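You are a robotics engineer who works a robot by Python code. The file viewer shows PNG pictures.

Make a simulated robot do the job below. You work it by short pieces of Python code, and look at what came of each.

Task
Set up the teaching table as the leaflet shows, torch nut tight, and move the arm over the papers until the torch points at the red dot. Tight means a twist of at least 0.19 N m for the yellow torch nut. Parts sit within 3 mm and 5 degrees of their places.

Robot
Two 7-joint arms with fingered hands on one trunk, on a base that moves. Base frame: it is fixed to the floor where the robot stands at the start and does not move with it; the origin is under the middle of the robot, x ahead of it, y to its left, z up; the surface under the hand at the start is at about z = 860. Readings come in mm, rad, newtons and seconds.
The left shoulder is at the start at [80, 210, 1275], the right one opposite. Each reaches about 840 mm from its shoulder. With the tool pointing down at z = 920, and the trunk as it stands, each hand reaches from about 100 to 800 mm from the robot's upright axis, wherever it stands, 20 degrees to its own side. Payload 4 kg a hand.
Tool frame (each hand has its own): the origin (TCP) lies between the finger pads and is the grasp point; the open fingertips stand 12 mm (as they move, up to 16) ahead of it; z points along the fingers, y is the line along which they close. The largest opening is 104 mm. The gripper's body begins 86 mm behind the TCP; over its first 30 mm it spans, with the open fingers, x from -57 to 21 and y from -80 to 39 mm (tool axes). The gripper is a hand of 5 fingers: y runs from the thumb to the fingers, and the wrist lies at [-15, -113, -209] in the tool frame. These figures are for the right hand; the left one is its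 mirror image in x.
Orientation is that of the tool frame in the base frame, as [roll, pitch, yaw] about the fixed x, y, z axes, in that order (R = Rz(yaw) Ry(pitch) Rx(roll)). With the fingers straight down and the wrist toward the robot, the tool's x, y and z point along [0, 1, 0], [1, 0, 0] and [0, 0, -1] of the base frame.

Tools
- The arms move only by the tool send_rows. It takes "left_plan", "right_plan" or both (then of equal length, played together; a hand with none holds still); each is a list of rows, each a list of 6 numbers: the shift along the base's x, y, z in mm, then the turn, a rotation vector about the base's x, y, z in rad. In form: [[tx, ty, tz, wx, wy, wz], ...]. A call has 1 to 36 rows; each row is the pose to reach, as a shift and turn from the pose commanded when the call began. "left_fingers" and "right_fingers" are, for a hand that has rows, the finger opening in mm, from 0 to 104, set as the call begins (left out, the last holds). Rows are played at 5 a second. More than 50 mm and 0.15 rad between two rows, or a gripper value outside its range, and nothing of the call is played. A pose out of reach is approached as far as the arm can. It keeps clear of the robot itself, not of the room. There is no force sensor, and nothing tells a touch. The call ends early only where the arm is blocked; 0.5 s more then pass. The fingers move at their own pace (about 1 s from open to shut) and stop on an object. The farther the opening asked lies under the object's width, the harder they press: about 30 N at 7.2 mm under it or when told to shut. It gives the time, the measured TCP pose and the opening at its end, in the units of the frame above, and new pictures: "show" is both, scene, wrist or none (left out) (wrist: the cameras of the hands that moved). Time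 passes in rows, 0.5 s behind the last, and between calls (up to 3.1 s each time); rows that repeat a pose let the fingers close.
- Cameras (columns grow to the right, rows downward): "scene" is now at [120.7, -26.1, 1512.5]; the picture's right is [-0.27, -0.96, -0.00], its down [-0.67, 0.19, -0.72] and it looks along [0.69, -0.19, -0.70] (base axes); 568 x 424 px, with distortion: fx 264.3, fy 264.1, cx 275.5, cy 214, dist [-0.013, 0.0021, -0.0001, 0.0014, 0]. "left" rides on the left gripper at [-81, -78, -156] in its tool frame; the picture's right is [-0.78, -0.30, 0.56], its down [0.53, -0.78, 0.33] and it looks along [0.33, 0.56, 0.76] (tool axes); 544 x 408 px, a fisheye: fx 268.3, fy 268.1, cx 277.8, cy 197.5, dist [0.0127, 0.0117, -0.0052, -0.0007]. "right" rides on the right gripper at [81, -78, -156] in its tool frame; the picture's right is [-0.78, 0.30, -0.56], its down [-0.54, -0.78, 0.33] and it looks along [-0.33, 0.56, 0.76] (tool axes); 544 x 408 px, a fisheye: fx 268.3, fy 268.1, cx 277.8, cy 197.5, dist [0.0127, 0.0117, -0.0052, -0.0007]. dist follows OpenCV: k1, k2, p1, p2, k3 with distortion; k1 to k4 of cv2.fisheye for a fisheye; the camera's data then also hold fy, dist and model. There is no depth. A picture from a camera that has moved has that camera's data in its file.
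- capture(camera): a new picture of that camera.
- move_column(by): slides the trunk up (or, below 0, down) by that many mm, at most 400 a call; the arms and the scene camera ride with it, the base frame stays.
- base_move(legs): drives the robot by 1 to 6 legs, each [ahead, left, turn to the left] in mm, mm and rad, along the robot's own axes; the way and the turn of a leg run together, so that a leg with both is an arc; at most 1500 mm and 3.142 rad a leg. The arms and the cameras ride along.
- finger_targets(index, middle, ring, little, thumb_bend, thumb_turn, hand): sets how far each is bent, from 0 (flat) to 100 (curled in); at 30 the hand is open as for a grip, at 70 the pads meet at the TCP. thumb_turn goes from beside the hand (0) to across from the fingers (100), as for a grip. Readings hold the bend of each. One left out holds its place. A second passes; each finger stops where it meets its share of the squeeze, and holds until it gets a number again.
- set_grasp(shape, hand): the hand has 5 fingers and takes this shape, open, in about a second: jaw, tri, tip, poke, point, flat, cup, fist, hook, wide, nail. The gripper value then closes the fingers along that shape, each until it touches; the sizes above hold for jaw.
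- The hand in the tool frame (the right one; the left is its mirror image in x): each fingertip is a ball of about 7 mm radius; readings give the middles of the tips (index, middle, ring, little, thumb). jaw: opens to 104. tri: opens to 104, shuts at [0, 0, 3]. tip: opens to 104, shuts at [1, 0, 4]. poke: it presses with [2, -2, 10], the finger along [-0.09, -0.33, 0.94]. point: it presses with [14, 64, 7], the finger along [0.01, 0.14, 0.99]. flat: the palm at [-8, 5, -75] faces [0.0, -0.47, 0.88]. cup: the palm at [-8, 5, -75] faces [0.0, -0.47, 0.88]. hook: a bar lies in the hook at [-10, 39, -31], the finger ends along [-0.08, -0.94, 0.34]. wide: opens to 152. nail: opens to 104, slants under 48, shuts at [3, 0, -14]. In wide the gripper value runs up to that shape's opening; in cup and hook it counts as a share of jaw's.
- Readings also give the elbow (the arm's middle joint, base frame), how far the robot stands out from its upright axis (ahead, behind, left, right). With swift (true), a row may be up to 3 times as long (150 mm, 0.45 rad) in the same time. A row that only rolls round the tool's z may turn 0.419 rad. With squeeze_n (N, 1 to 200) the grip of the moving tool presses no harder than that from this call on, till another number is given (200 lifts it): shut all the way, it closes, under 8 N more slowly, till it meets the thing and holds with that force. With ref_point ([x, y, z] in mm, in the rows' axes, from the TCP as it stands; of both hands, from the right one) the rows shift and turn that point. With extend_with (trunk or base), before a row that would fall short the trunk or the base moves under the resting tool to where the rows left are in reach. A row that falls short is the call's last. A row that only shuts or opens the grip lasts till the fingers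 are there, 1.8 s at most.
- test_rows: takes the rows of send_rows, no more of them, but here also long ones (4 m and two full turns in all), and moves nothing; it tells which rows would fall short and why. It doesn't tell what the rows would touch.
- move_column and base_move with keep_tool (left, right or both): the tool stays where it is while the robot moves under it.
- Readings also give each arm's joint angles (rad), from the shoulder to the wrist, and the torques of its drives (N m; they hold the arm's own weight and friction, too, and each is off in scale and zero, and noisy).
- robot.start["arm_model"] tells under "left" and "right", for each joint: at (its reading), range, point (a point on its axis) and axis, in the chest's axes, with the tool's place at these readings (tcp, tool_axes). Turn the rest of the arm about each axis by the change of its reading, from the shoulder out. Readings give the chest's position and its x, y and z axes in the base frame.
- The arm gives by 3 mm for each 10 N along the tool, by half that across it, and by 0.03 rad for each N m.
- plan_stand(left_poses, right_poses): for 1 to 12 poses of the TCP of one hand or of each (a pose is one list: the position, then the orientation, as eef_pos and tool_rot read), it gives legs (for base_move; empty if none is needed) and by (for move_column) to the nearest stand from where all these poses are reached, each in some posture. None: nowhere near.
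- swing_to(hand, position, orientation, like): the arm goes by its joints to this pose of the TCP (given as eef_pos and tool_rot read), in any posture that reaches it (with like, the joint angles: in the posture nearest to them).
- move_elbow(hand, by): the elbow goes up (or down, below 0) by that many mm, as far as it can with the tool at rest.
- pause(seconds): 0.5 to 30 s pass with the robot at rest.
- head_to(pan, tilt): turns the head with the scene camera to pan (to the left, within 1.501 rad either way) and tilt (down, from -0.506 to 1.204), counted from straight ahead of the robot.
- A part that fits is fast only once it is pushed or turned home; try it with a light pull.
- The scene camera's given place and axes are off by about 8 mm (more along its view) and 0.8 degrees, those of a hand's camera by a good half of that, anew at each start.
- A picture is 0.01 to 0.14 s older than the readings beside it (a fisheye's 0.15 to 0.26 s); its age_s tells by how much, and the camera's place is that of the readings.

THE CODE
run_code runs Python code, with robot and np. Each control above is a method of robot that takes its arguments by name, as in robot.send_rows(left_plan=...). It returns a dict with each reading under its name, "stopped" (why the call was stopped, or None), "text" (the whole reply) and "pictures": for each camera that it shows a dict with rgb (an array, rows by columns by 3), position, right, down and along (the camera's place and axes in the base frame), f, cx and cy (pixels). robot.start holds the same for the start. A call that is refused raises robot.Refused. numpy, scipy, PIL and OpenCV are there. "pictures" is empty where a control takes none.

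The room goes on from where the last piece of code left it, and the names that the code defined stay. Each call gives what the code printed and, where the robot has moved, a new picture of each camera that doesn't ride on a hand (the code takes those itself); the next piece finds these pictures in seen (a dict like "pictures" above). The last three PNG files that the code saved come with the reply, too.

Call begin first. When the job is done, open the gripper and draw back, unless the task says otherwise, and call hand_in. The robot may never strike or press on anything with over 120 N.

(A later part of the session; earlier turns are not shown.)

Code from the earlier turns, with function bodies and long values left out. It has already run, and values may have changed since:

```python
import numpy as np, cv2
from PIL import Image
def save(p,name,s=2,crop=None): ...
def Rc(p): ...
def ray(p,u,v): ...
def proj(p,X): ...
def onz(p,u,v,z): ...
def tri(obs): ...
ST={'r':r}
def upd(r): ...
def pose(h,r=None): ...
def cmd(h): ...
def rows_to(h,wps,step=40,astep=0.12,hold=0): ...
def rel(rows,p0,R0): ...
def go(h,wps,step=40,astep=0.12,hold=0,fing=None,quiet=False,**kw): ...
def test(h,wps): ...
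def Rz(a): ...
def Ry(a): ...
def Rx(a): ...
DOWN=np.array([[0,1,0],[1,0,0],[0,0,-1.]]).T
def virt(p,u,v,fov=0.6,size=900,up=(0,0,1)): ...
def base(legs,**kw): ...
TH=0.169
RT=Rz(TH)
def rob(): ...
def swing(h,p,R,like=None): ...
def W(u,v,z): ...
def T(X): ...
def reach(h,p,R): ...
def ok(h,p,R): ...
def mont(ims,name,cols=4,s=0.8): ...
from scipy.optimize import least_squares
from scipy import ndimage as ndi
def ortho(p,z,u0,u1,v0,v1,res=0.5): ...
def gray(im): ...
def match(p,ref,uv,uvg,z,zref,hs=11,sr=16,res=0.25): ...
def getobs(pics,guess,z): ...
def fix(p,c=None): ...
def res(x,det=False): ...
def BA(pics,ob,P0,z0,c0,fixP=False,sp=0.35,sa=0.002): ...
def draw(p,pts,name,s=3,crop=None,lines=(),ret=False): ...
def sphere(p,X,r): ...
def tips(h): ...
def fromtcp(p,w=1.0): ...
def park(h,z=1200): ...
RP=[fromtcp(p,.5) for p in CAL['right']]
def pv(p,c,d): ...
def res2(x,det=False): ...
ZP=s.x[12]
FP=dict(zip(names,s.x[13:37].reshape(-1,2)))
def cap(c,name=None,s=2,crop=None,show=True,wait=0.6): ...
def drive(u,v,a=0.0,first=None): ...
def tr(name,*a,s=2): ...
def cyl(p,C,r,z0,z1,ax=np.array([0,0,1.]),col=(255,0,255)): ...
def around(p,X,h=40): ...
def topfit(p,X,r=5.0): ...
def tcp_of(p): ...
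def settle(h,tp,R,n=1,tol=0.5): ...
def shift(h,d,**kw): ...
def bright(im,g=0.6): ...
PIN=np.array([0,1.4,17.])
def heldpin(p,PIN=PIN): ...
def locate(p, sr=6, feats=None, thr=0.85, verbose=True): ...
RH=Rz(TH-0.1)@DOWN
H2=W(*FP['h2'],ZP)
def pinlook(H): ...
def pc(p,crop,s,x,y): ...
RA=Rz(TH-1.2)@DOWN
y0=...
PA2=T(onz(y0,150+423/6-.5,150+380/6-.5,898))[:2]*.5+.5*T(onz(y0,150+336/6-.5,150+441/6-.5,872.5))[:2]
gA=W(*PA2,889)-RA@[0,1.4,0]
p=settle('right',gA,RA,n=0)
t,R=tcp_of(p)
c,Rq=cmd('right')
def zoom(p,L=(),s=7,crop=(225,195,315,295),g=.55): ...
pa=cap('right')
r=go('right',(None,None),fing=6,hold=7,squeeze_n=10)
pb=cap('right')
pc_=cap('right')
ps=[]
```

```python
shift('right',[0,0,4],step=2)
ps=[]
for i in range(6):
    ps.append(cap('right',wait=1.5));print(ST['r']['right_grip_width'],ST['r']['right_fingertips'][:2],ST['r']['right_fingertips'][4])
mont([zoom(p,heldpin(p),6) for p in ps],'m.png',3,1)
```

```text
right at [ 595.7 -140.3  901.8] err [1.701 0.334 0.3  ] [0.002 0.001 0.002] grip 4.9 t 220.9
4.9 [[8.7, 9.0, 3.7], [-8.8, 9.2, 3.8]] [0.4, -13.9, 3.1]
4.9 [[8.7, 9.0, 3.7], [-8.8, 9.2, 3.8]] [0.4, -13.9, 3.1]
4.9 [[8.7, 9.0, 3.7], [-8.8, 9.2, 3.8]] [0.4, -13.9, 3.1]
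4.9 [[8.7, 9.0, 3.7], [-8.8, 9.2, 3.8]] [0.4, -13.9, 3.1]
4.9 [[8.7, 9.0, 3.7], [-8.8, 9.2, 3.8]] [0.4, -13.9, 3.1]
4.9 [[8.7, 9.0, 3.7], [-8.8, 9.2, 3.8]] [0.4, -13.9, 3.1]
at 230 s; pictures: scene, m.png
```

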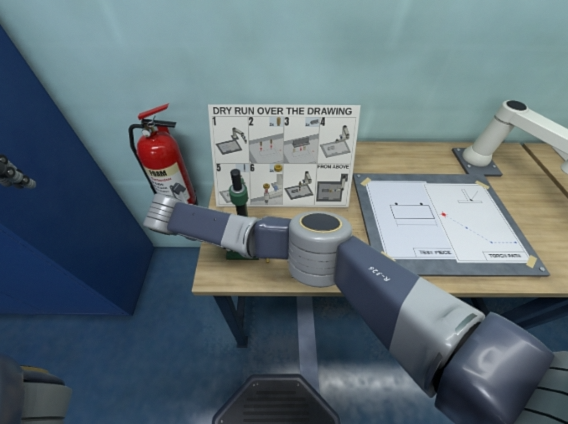

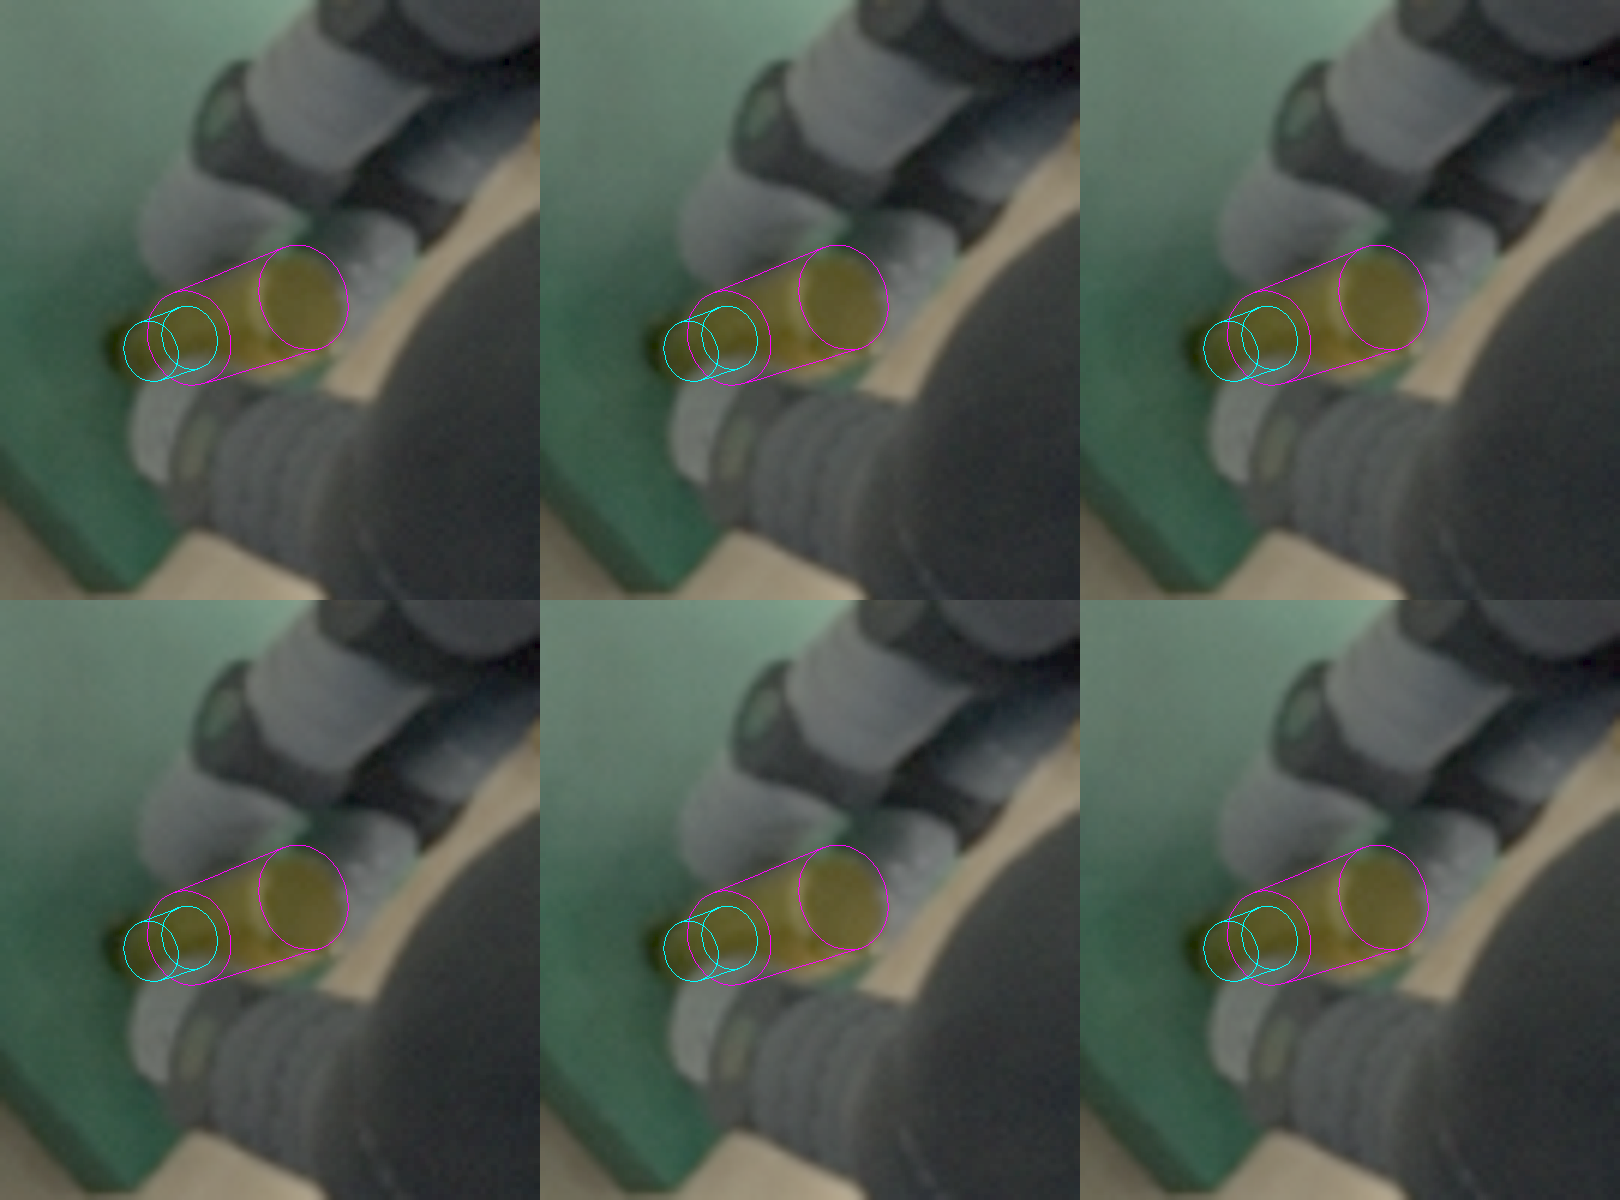

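```python
shift('right',[0,0,4],step=2)
refA=cap('right');t,R=tcp_of(refA);print('hole in tool',(W(*PA2,872.5)-t)@R)
c,Rq=cmd('right')
go('right',[(c-RA@[50,0,0],Rq)],step=12)
go('right',[(W(515,290,950),Rz(TH-1.0)@DOWN),(W(530,220,960),Rz(TH-0.3)@DOWN)],step=20,astep=0.08)
pm=cap('right');print(ST['r']['right_fingertips'])
if ST['r']['right_grip_width']>2.5:
    go('right',[(W(600,-100,960),RH),(H2-RH@PIN+[0,0,40],RH)],step=25)
    go('right',(H2-RH@PIN+[0,0,17],RH),step=8)
    p,e=pinlook(H2)
    mont([zoom(q,heldpin(q),6) for q in (refA,pm,p)],'m.png',3,1)
```

```text
right at [ 593.3 -139.5  904.9] err [-0.699  1.134 -0.6  ] [0.002 0.001 0.002] grip 4.9 t 230.5
hole in tool [ 1.197  1.449 33.562]
right at [ 551.  -165.7  906.6] err [-0.108  0.633  1.1  ] [0.001 0.    0.002] grip 4.9 t 232.7
right at [ 579.6 -244.5  960.2] err [-0.146  0.69   0.2  ] [-0.007  0.001  0.001] grip 4.9 t 235.5
[[8.7, 9.0, 3.7], [-8.8, 9.2, 3.8], [-25.9, -7.0, -57.0], [-35.6, -7.7, -63.2], [0.4, -13.9, 3.1]]
right at [ 859.9 -681.4  928.7] err [0.723 0.312 0.252] [ 0.004 -0.     0.001] grip 4.9 t 241.8
right at [ 860.1 -681.4  906.2] err [0.923 0.312 0.752] [ 0.002 -0.     0.001] grip 4.9 t 242.8
locate ['red', 'b1', 'h1', 'c1', 'c3', 'c4'] d [ 0.128  0.539 -0.328] [ 0. -0. -0.] res 0.08
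tip-hole [1.612 0.378 8.503] tilt [ 0.001  0.001 -1.   ]
at 243 s; pictures: scene, c.png, m.png
```

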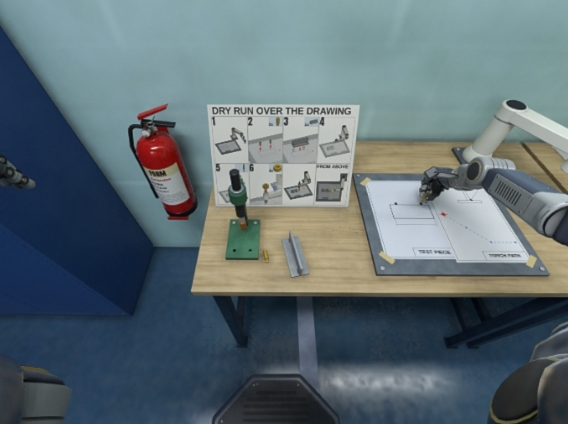

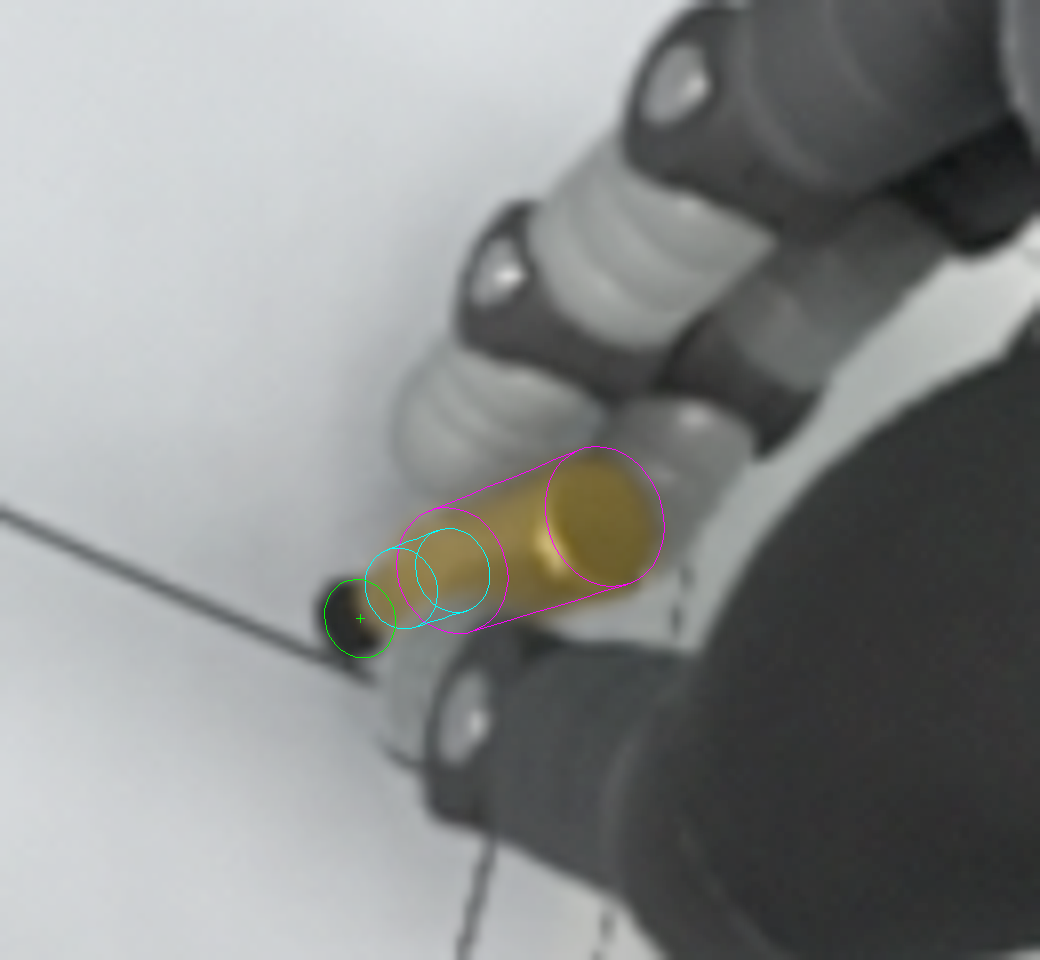

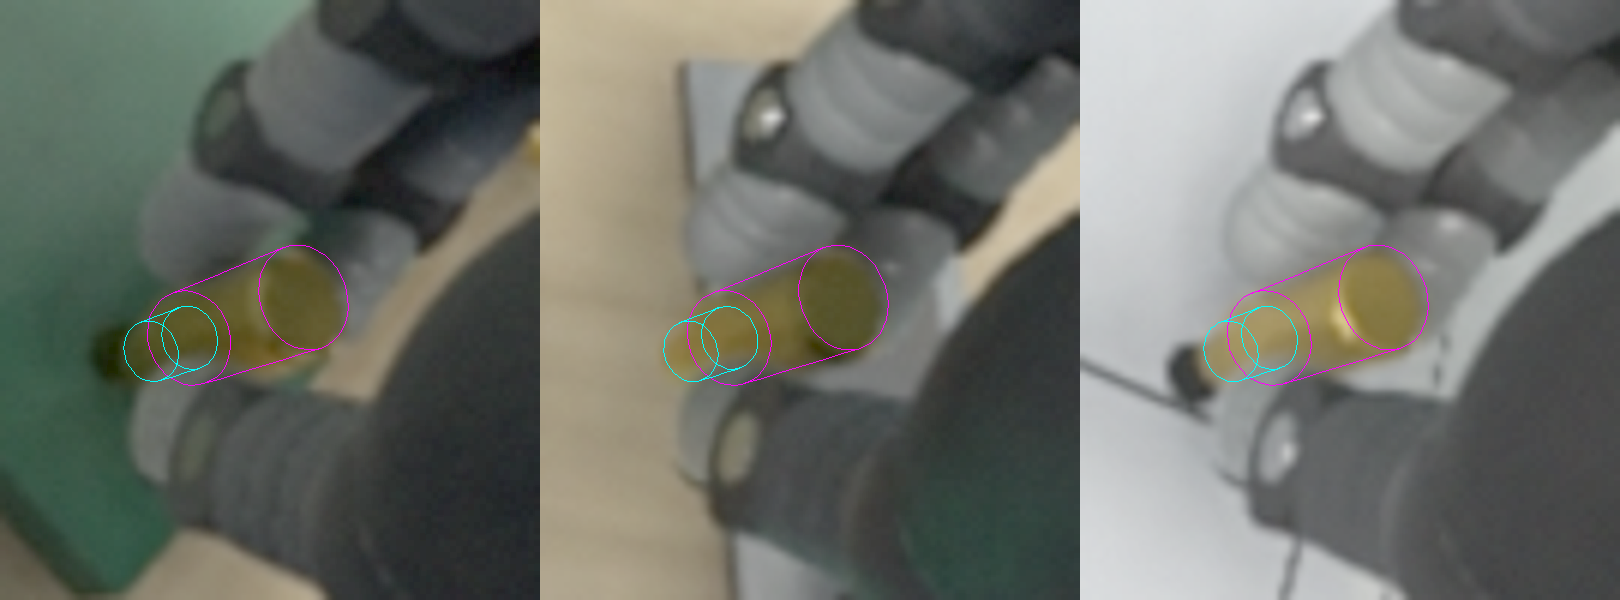

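```python
def disc(p,uv,r=4.2,z=None,ch=None):
    z=ZP if z is None else z
    im,U,V=ortho(p,z,uv[0]-9,uv[0]+9,uv[1]-9,uv[1]+9,0.1)
    g=gray(im) if ch is None else ch(im.astype(np.float32))
    c=np.array(uv,float)
    for i in range(6):
        pts=[]
        for a in np.linspace(-2.2,2.2,40):
            rs=np.linspace(1.5,r+2.5,60);uu=c[0]+rs*np.cos(a);vv=c[1]+rs*np.sin(a)
            s=ndi.map_coordinates(g,[(U[0,0]-uu)/.1,(V[0,0]-vv)/.1],order=1);h=(s[0]+s[-1])/2
            k=np.argmax(s>h);pts.append((uu[k],vv[k]))
        pts=np.array(pts);f=least_squares(lambda x:np.hypot(*(pts-x[:2]).T)-x[2],[*c,r],loss='soft_l1',f_scale=.2);c=f.x[:2]
    return f.x
HH={}
for n in('h1','h2'):
    o=[]
    for k in (0,1,2,4,9):
        q=locate(fix(RP[k]),verbose=False);o.append(disc(q,FP[n]))
    print(n,np.mean(o,0),np.std(o,0),FP[n]);HH[n]=np.mean(o,0)[:2]
o=[disc(locate(fix(RP[k]),verbose=False),FP['red'],6,ch=lambda im:im[...,1]) for k in (0,1,2,4,9)];print('red',np.mean(o,0),np.std(o,0),FP['red']);RED=np.mean(o,0)[:2]
H1=W(*HH['h1'],ZP);H2=W(*HH['h2'],ZP)
def intool(p,u,v,z):
    t,R=tcp_of(p);o=(p['position']-t)@R;d=ray(p,u,v)@R;return o+d*(z-o[2])/d[2]
Image.fromarray(draw(p,[],'',20,(235,225,295,275),ret=True)).save('c.png')
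print(intool(p,200+603/8-.5,180+528/8-.5,-8.5),intool(p,200+395/8-.5,180+597/8-.5,25))
```

```text
h1 [ 734.008 -176.944    4.037] [0.081 0.05  0.028] [ 733.002 -177.673]
h2 [ 733.163 -256.772    4.216] [0.062 0.028 0.044] [ 733.421 -257.442]
red [ 690.765 -312.326    5.946] [0.039 0.053 0.019] [ 690.352 -312.314]
[-0.114  0.32  -8.5  ] [ 1.165 -0.561 25.   ]
at 243 s; pictures: c.png
```

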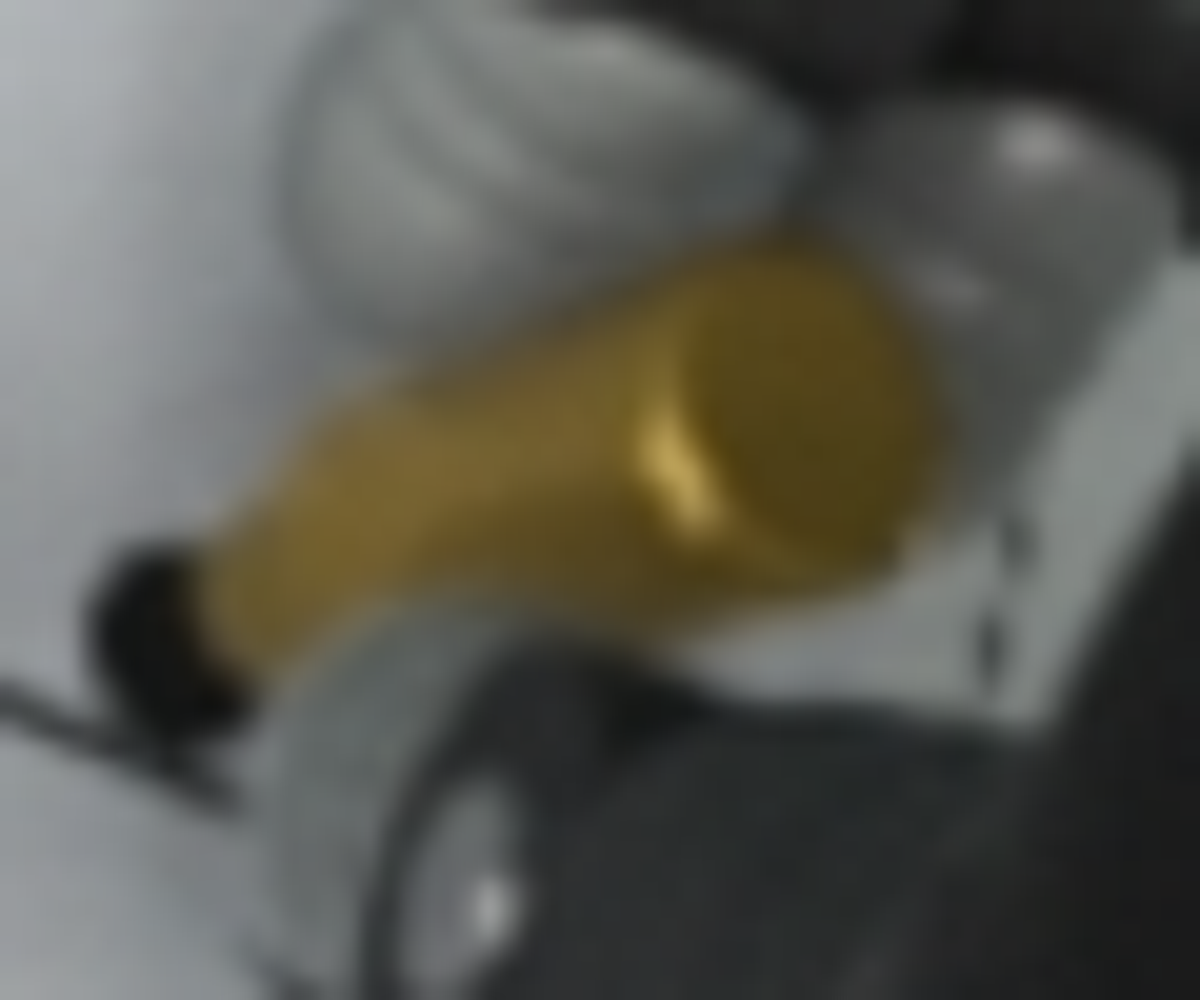

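```python
TIP=intool(p,249,254.5,25);print(TIP)
TIP=np.array([0.8,-0.3,25.])
def tiperr(H,TIP):
    p=locate(cap('right'),verbose=False);t,R=tcp_of(p);e=(t+R@TIP-H)@RT;print('ball-hole',e,'tilt',(R[:,2]@RT)[:2],'grip',ST['r']['right_grip_width']);return p,e
ps=[]
p,e=tiperr(H2,TIP)
for zt in (8,6.5,5.5):
    shift('right',[-e[0]*.9,-e[1]*.9,min(0,zt-e[2])],quiet=True,hold=1)
    p,e=tiperr(H2,TIP);ps.append(p)
PIN=np.array([0.4,0.1,17])
mont([zoom(q,heldpin(q,PIN)+cyl(q,H2,4.2,0,0,col=(0,255,0)),6) for q in ps],'m.png',3,1)
```

```text
[ 0.957 -0.783 25.   ]
ball-hole [ 0.278  0.66  10.562] tilt [0.001 0.001] grip 4.9
ball-hole [0.408 0.56  7.463] tilt [0.001 0.002] grip 4.9
ball-hole [-0.337  0.02   6.7  ] tilt [0.001 0.002] grip 4.9
ball-hole [-0.261 -0.27   5.041] tilt [0.001 0.003] grip 4.9
at 247 s; pictures: scene, m.png
```

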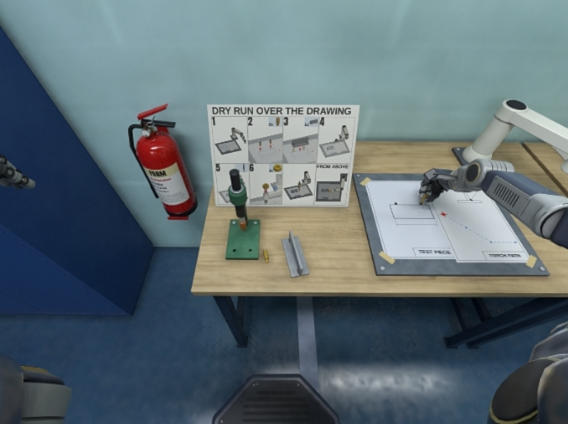

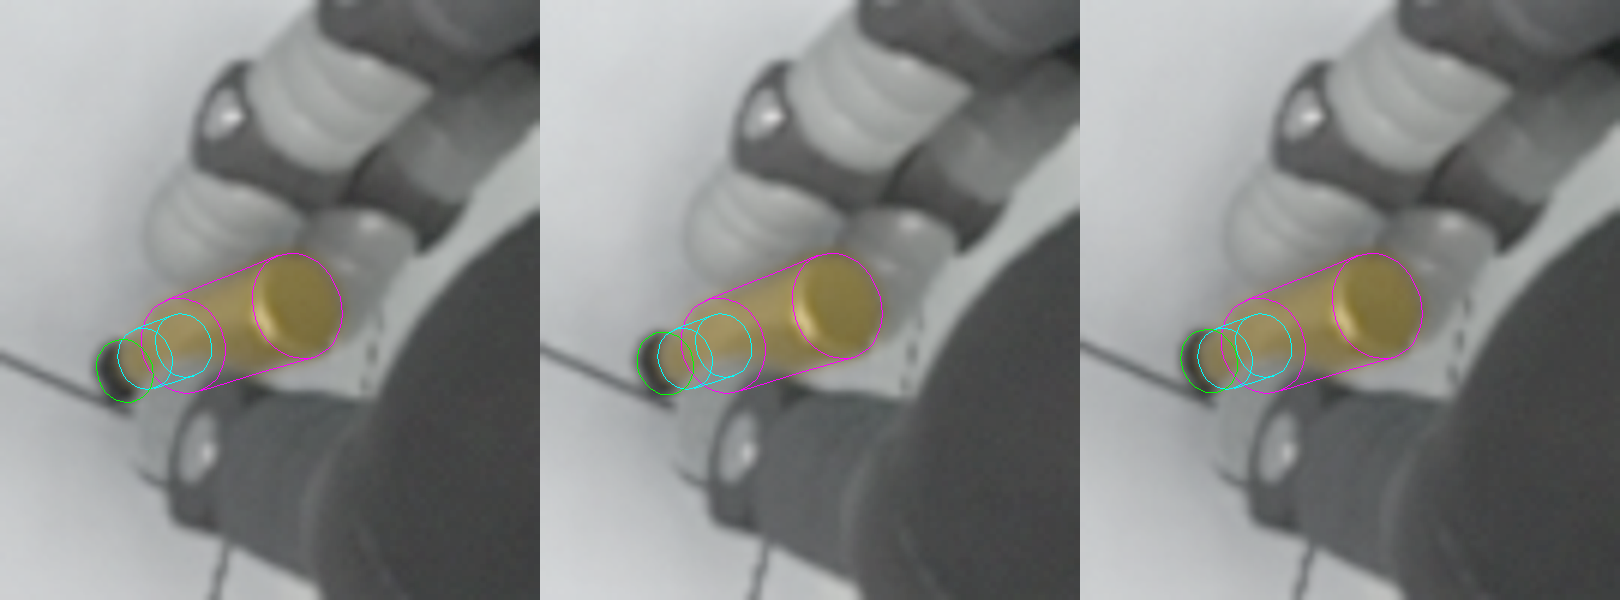

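```python
ps=[]
for dz in (3,3,3):
    shift('right',[0,0,-dz],step=1.5,quiet=True)
    p,e=tiperr(H2,TIP);ps.append(p)
mont([zoom(q,heldpin(q,PIN)+cyl(q,H2,4.2,0,0,col=(0,255,0)),6) for q in ps],'m.png',3,1)
```

```text
ball-hole [-0.054 -0.366  2.143] tilt [0.001 0.002] grip 4.9
ball-hole [-0.603 -0.558 -1.521] tilt [0.    0.003] grip 4.9
ball-hole [-0.424 -0.04  -3.857] tilt [0.002 0.002] grip 4.9
at 251 s; pictures: scene, m.png
```

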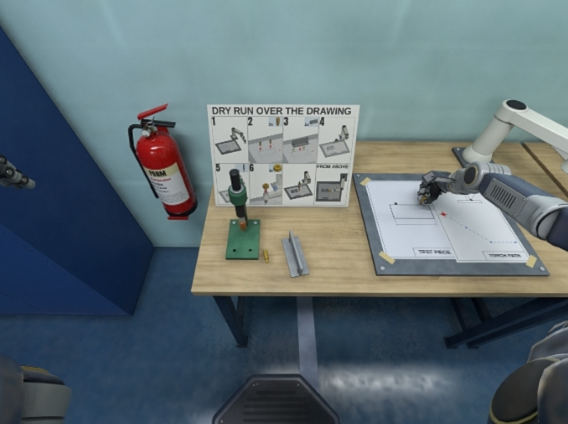

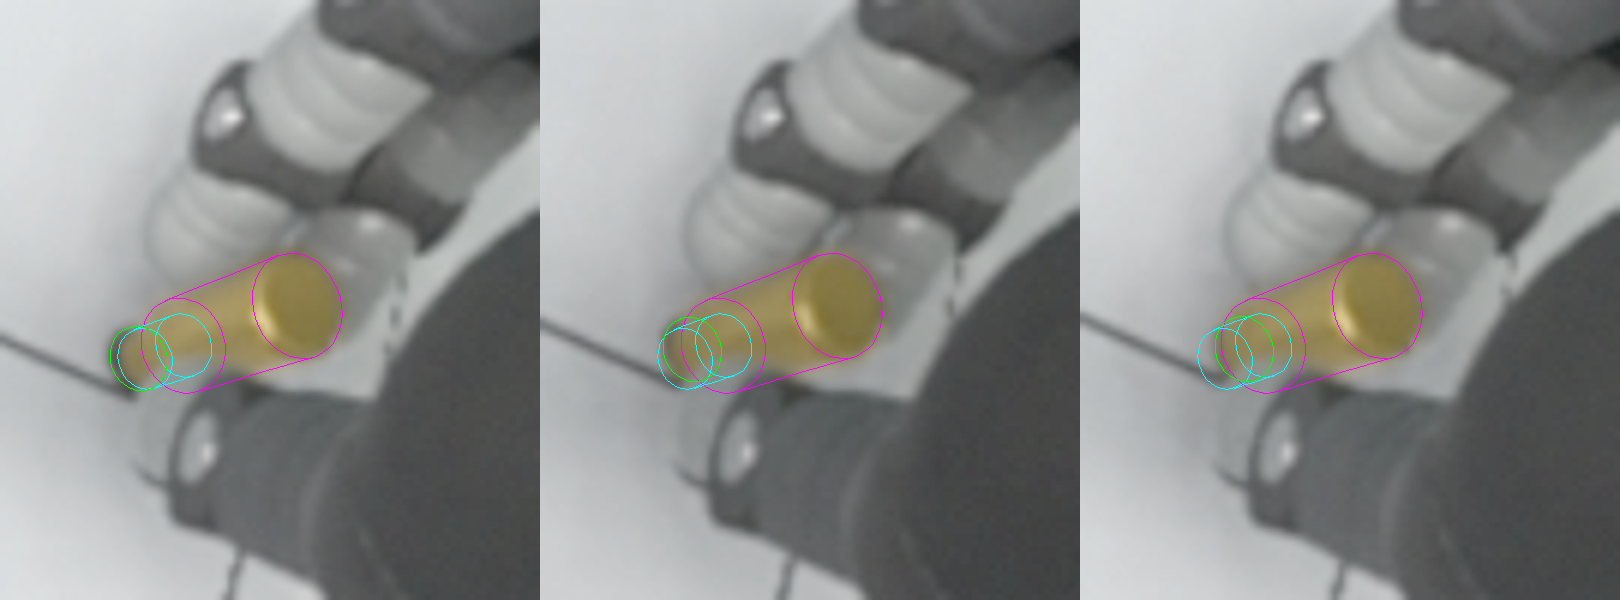

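```python
ps=[]
for dz in (3,2.5):
    shift('right',[0,0,-dz],step=1.5,quiet=True)
    p,e=tiperr(H2,TIP);ps.append(p)
go('right',(None,None),fing=28,hold=4)
p=locate(cap('right'));
ims=[zoom(q,heldpin(q,PIN),6) for q in ps]+[zoom(p,cyl(p,H2,6,0,25.5),6)]
shift('right',[0,0,35],step=10)
mont(ims,'m.png',3,1)
```

```text
ball-hole [-0.204 -0.305 -7.374] tilt [0.001 0.002] grip 4.9
ball-hole [-0.079  0.54  -8.957] tilt [0.001 0.003] grip 4.9
right at [ 859.5 -681.2  887. ] err [0.445 1.664 0.776] [ 0.002 -0.     0.001] grip 29.7 t 255.9
locate ['b1', 'h1', 'c1', 'c3', 'c4'] d [-0.179  0.186 -1.31 ] [ 0. -0. -0.] res 0.06
right at [ 859.1 -681.8  921.5] err [0.045 1.064 0.276] [ 0.002 -0.001  0.001] grip 29.7 t 257.7
at 258 s; pictures: scene, m.png
```

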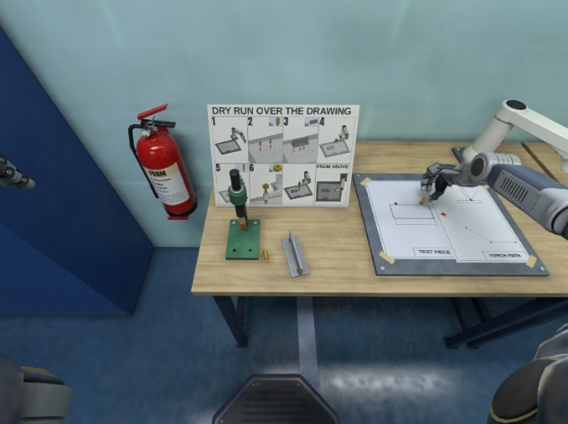

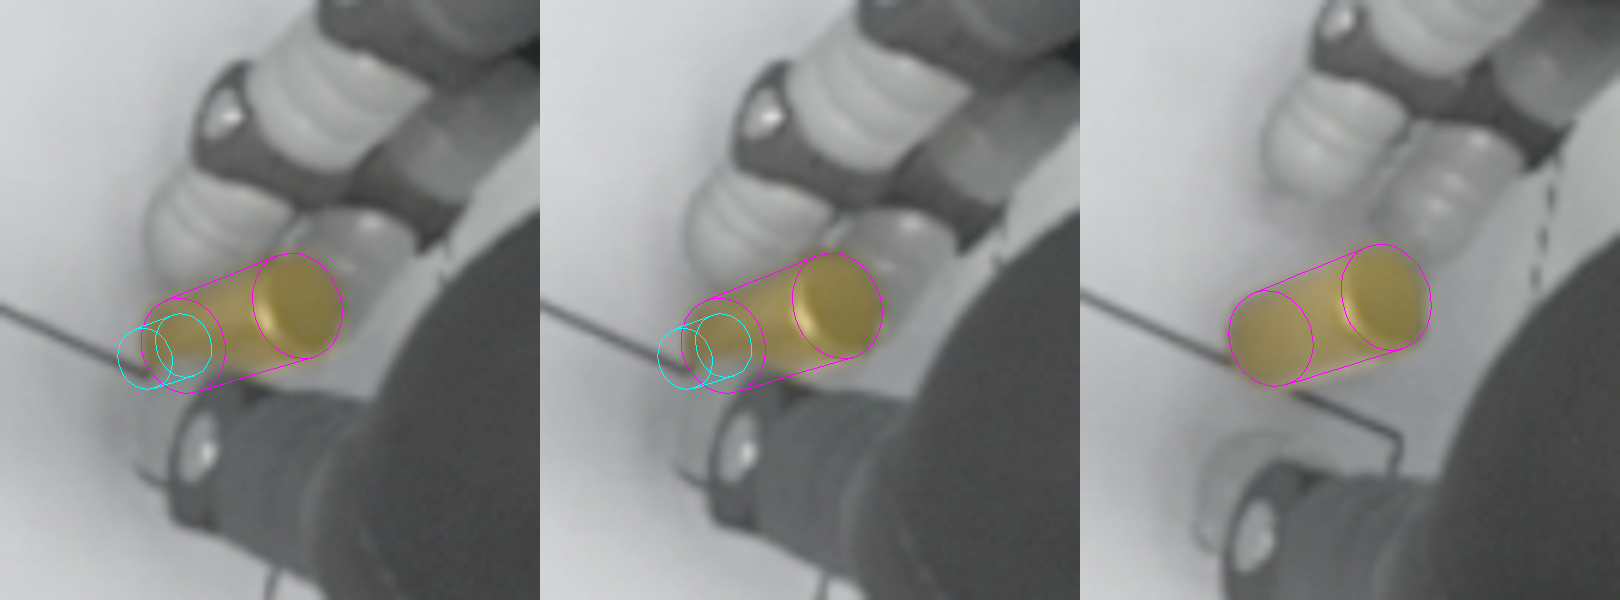

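```python
go('right',[(W(700,-230,970),RH),(W(600,0,980),Rz(TH+0.23)@DOWN)])
upd(robot.set_grasp(shape='tip',hand='right'))
RP_=Rz(TH+0.23)@DOWN
a=np.array([np.cos(.23),np.sin(.23),0])
hend=np.array([566.3,237.3,866])
r=go('right',[(W(*(hend-24*a+[0,0,90])),RP_)],fing=60)
go('right',[(W(*(hend-24*a+[0,0,30])),RP_)],step=15)
p=cap('right','z0',2);print(ST['r']['right_fingertips'],[T(x) for x in p['tips'][[0,4]]])
def lying(p,hend,a): return cyl(p,W(*hend),6,0,25.3,-RT@a)+cyl(p,W(*hend),4,25.3,37,-RT@a,(0,255,255))
draw(p,p['tips'],'c.png',6,(180,150,340,330),lying(p,hend,a))
```

```text
right at [ 685.9 -449.6  980.8] err [0.148 0.682 0.8  ] [ 0.002  0.003 -0.001] grip 29.7 t 260.6
right at [ 589.7 -232.8  954.6] err [-0.804 -1.445 -1.4  ] [ 0.002  0.003 -0.001] grip 58.8 t 263.4
right at [ 591.3 -230.8  895.5] err [ 0.796  0.555 -0.5  ] [ 0.002  0.    -0.002] grip 58.8 t 264.7
[[0.4, 37.5, 3.5], [-8.5, -4.4, -47.4], [-24.6, -7.2, -54.4], [-35.9, -8.4, -62.0], [0.4, -38.6, 2.9]] [array([580.428, 240.99 , 892.423]), array([506.301, 223.773, 892.978])]
at 265 s; pictures: scene, z0.png, c.png
```

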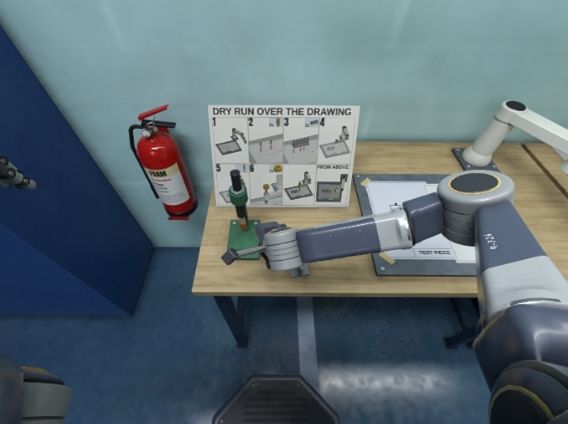

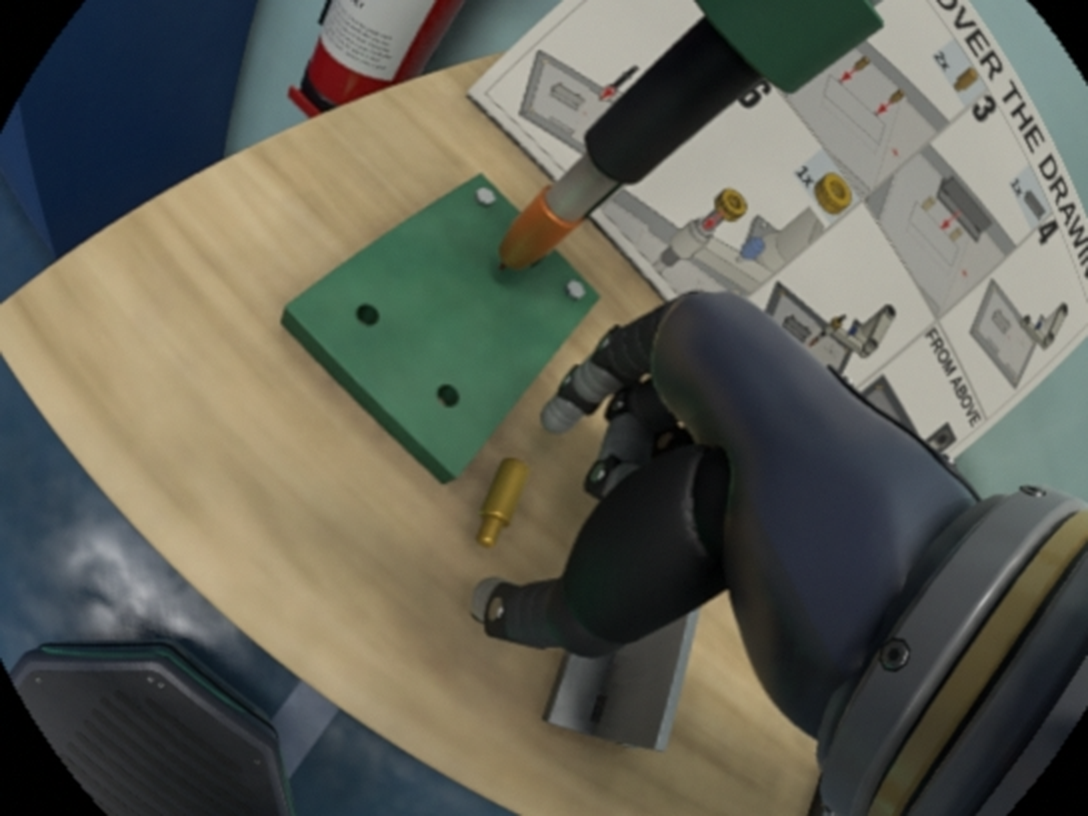

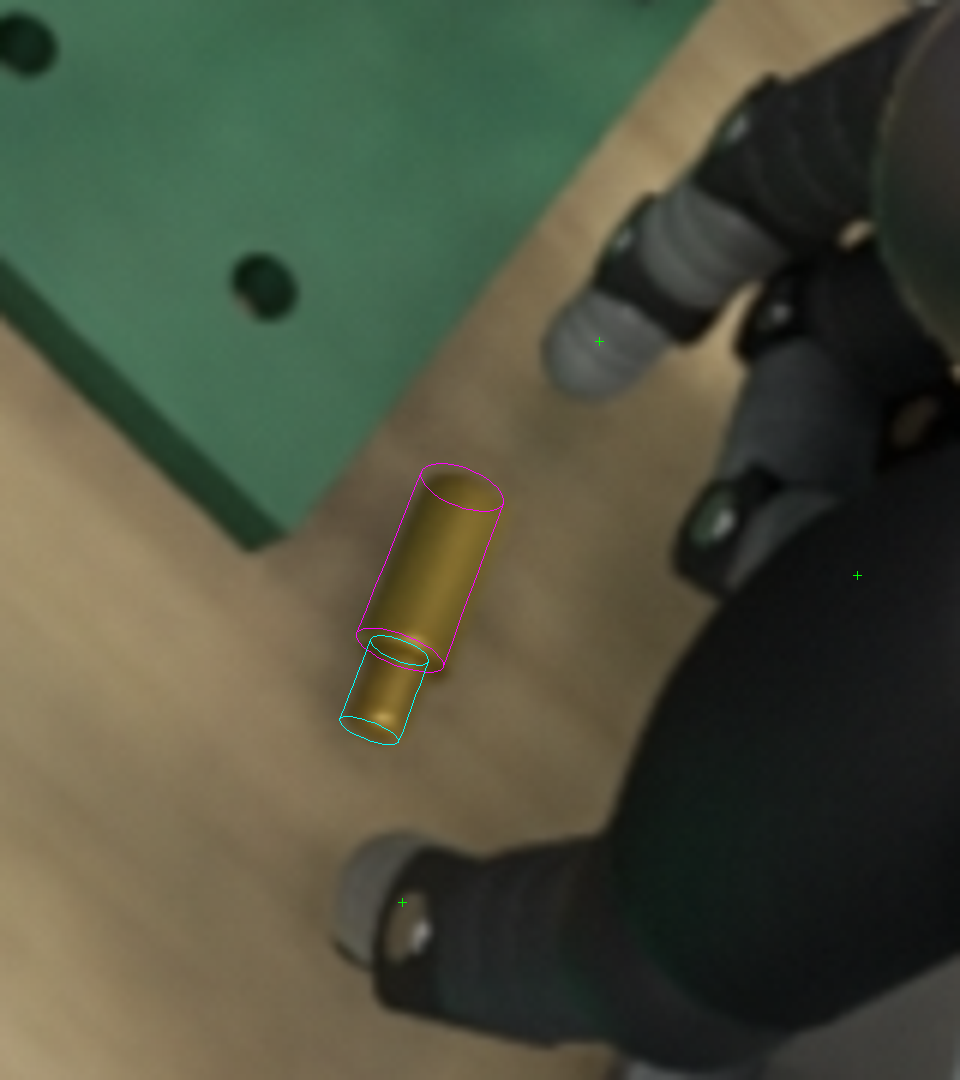

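```python
shift('right',[0,-0.8,-22.5],step=6)
ps=[cap('right')]
for i in range(3):
    shift('right',-13.5*a,step=2.5,quiet=True);ps.append(cap('right'))
mont([zoom(q,[],3,(180,150,340,330),.8) for q in ps],'m.png',4,1)
shift('right',[4,1,0],quiet=True);shift('right',[0,0,35],step=10)
z1=cap('right','z1',2)
```

```text
right at [ 590.5 -231.4  872.2] err [-0.139  0.743 -1.3  ] [ 0.002  0.    -0.002] grip 58.8 t 266.4
right at [ 557.9 -244.1  908. ] err [ 0.805  2.119 -0.5  ] [ 0.001  0.001 -0.001] grip 59.2 t 275.3
at 276 s; pictures: scene, m.png, z1.png
```

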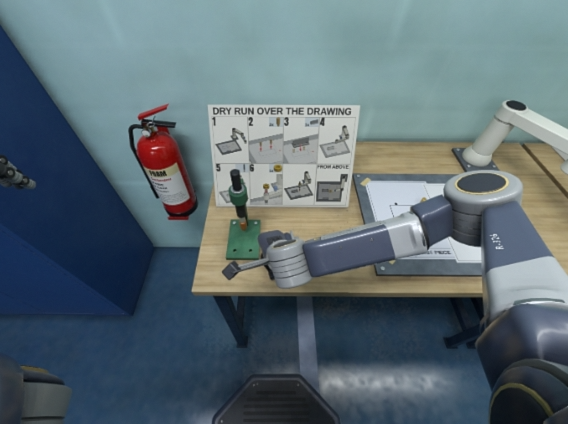

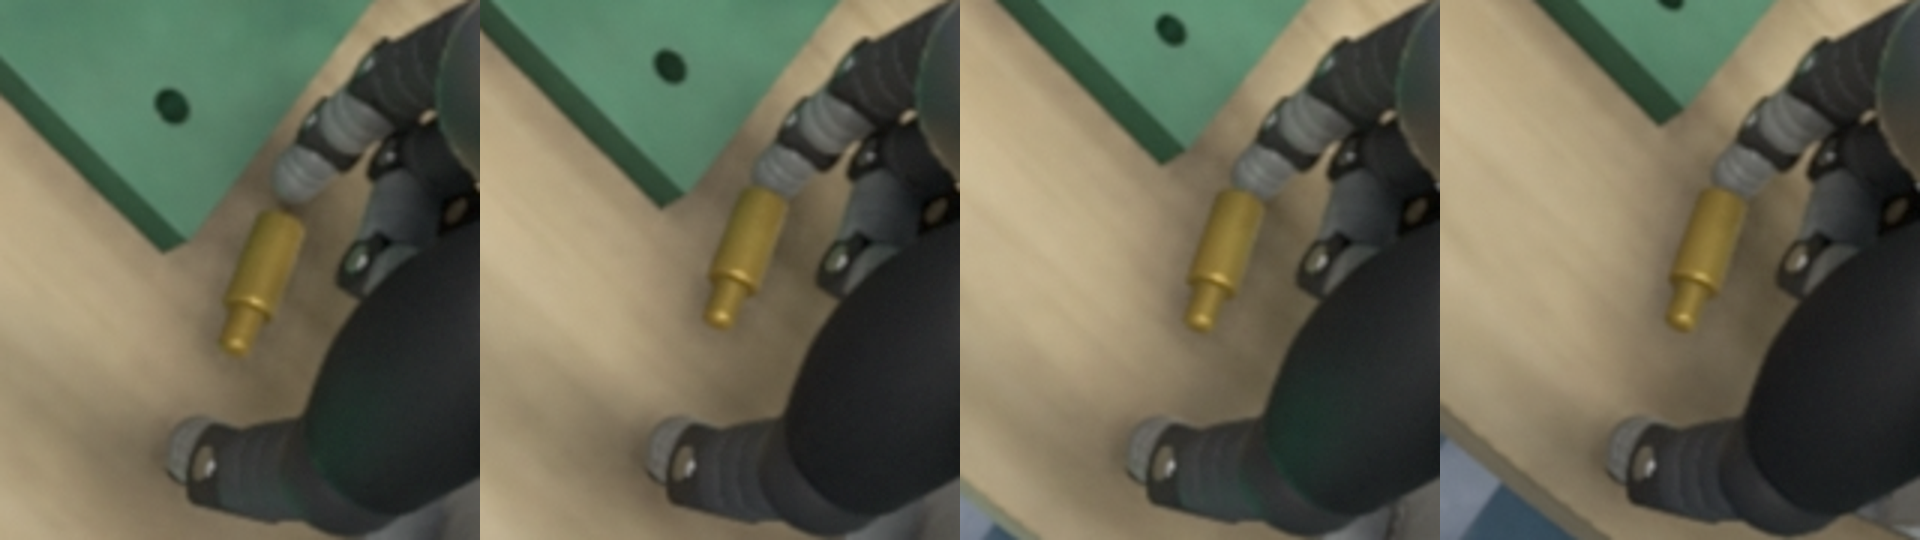

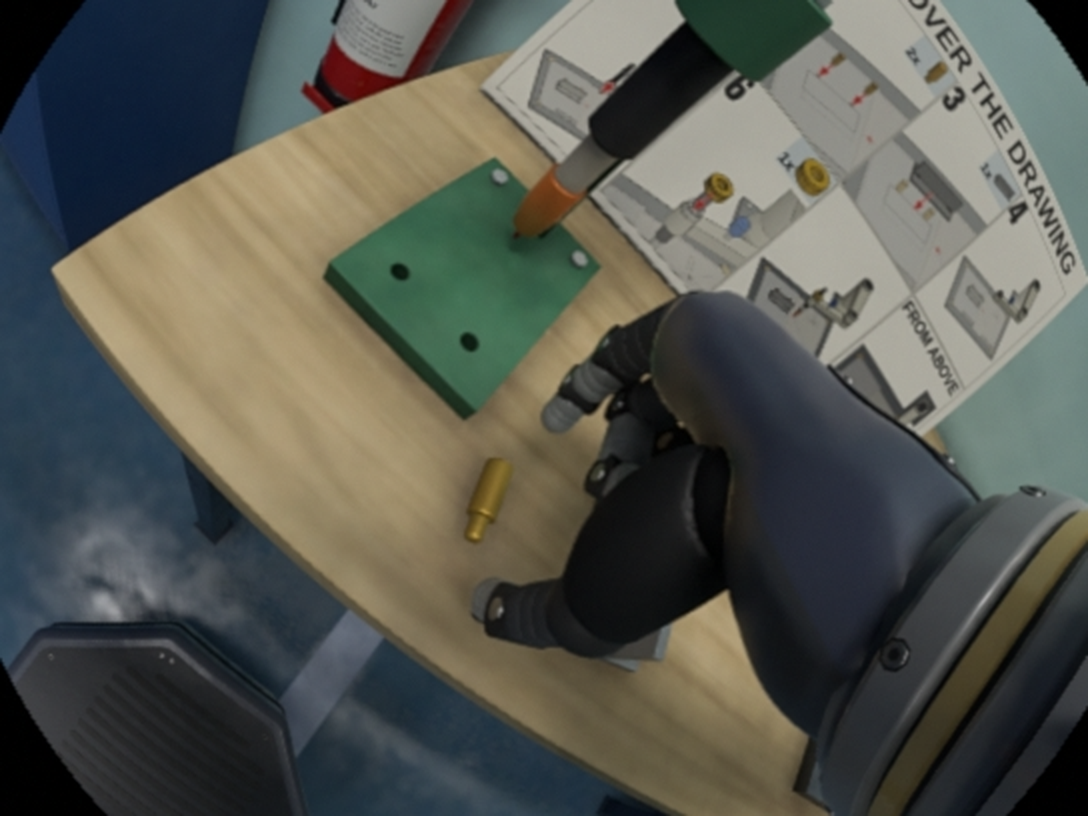

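```python
def Rl(yaw,lean=0,pit=0): return Rz(TH+yaw)@Ry(pit)@Rx(-lean)@DOWN
def fitlying(p,hend,ang,zc,show=True):
    # silhouette fit on yellowness
    im=p['rgb'].astype(np.float32);sat=(im[...,0]+im[...,1]-2*im[...,2])/(im.sum(-1)+10)
    def edges(x):
        a=np.array([np.cos(x[2]),np.sin(x[2]),0]);C=W(x[0],x[1],zc);ax=-RT@a
        out=[]
        for s_,r in [(s_,6) for s_ in np.linspace(4,22,8)]+[(s_,3.9) for s_ in (29,31,33)]:
            X=C+ax*s_;d=X-p['position'];n=np.cross(ax,d);n/=np.linalg.norm(n)
            out+=[(X+n*(r-1),X+n*(r+1)),(X-n*(r-1),X-n*(r+1))]
        X=C+ax*33;d=X-p['position'];d/=np.linalg.norm(d);m=ax-d*(ax@d);m/=np.linalg.norm(m)
        out+=[(X+m*2.9,X+m*4.9)]*3
        d=C-p['position'];d/=np.linalg.norm(d);k=m-ax*(m@ax);k/=np.linalg.norm(k)+1e-9
        X=C+ax*1.5-k*4.5
        out+=[(X-m*0.5,X-m*2.5)]*3
        return np.array(out)
    def cost(x):
        e=proj(p,edges(x));v=ndi.map_coordinates(sat,[e[...,1],e[...,0]],order=1);return -(v[:,0]-v[:,1]).mean()
    from scipy.optimize import minimize
    best=min((minimize(cost,[hend[0]+du,hend[1]+dv,ang],method='Nelder-Mead',options=dict(initial_simplex=np.array([hend[0]+du,hend[1]+dv,ang])+np.array([[0,0,0],[1,0,0],[0,1,0],[0,0,.05]]))) for du in(-2,0,2) for dv in(-2,0,2)),key=lambda s:s.fun)
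    x=best.x;print('lying pin',x,best.fun)
    he=np.array([x[0],x[1],zc]);a=np.array([np.cos(x[2]),np.sin(x[2]),0])
    if show: draw(p,[],'c.png',10,around(p,W(*(he-18*a)),40),lying(p,he,a))
    return he,x[2]
he,ang=fitlying(z1,T(onz(z1,250,233,866)),0.23,866)
print(reach('right',W(520,227,872),Rl(-1.34,-0.35)))
for yaw in (0.4,0.8,1.2,1.57): print(yaw,reach('right',W(600,-150,882),Rl(yaw,0.8))[:150],'|',reach('right',W(600,-150,884),Rl(yaw,-0.35))[:150])
for yaw in (-0.6,-0.3,0,0.4): print('ins',yaw,reach('right',H1+[0,0,17],Rl(yaw,-0.77))[:150])
```

```text
lying pin [533.052 231.076   0.238] -0.22670862078666687
every row is in reach
0.4 every row is in reach | every row is in reach
0.8 every row is in reach | every row is in reach
1.2 every row is in reach | every row is in reach
1.57 every row is in reach | right hand would fall short: row 1 (row 1: joint 4 at its end (1 is at the shoulder); short by 15.0 mm and 0.052 rad; the last pose is in reach with t
ins -0.6 every row is in reach
ins -0.3 every row is in reach
ins 0 right hand would fall short: row 1 (row 1: joint 4 at its end (1 is at the shoulder); short by 16.0 mm and 0.035 rad; the last pose is in reach with t
ins 0.4 right hand would fall short: row 1 (row 1: joint 4 at its end (1 is at the shoulder); short by 72.0 mm and 0.14 rad; no clear posture reaches the last
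at 276 s; pictures: scene, c.png
```

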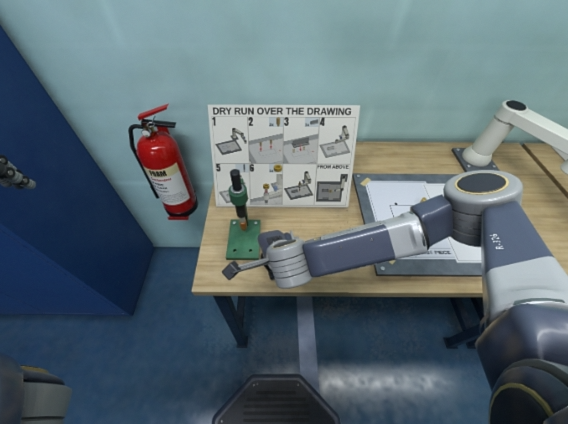

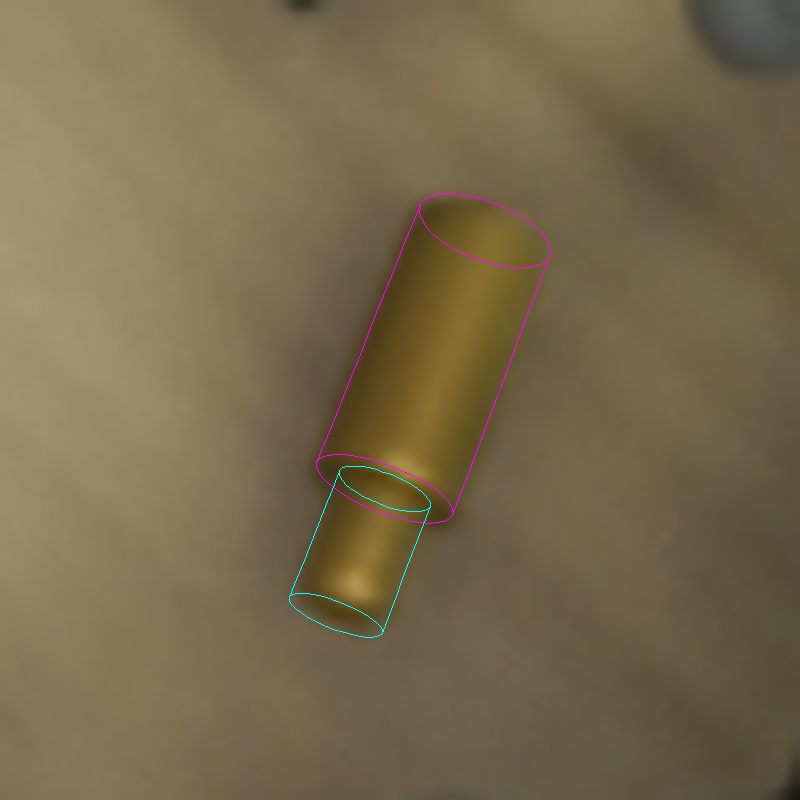

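```python
a=np.array([np.cos(ang),np.sin(ang),0]);yw=ang-np.pi/2
RG=Rl(yw,-0.3)
BALL=np.array([0.6,-0.6,3.3])
gp=W(*(he-13*a))+[0,0,1.5]-RG@BALL
print(T(gp))
go('right',[(W(500,225,950),Rl(0.1)),(W(490,225,950),Rl(-0.6,-0.2)),(gp+[0,0,60],RG),(gp+[0,0,22],RG)],step=20,fing=26)
z2=cap('right','z2',2);print(ST['r']['right_joint angles'],T(ST['r']['right_elbow']))
he2,ang2=fitlying(z2,he,ang,866)
```

```text
[519.054 227.065 870.475]
right at [ 568.7 -239.4  892.1] err [ 0.932  0.667 -0.375] [-0.003  0.002  0.   ] grip 26.4 t 280.0
[-0.185, 1.061, -1.662, 1.292, 0.679, -1.929, 2.957] [ 428.646   22.828 1143.3  ]
lying pin [533.638 229.188   0.246] -0.22615398466587067
at 281 s; pictures: scene, z2.png, c.png
```

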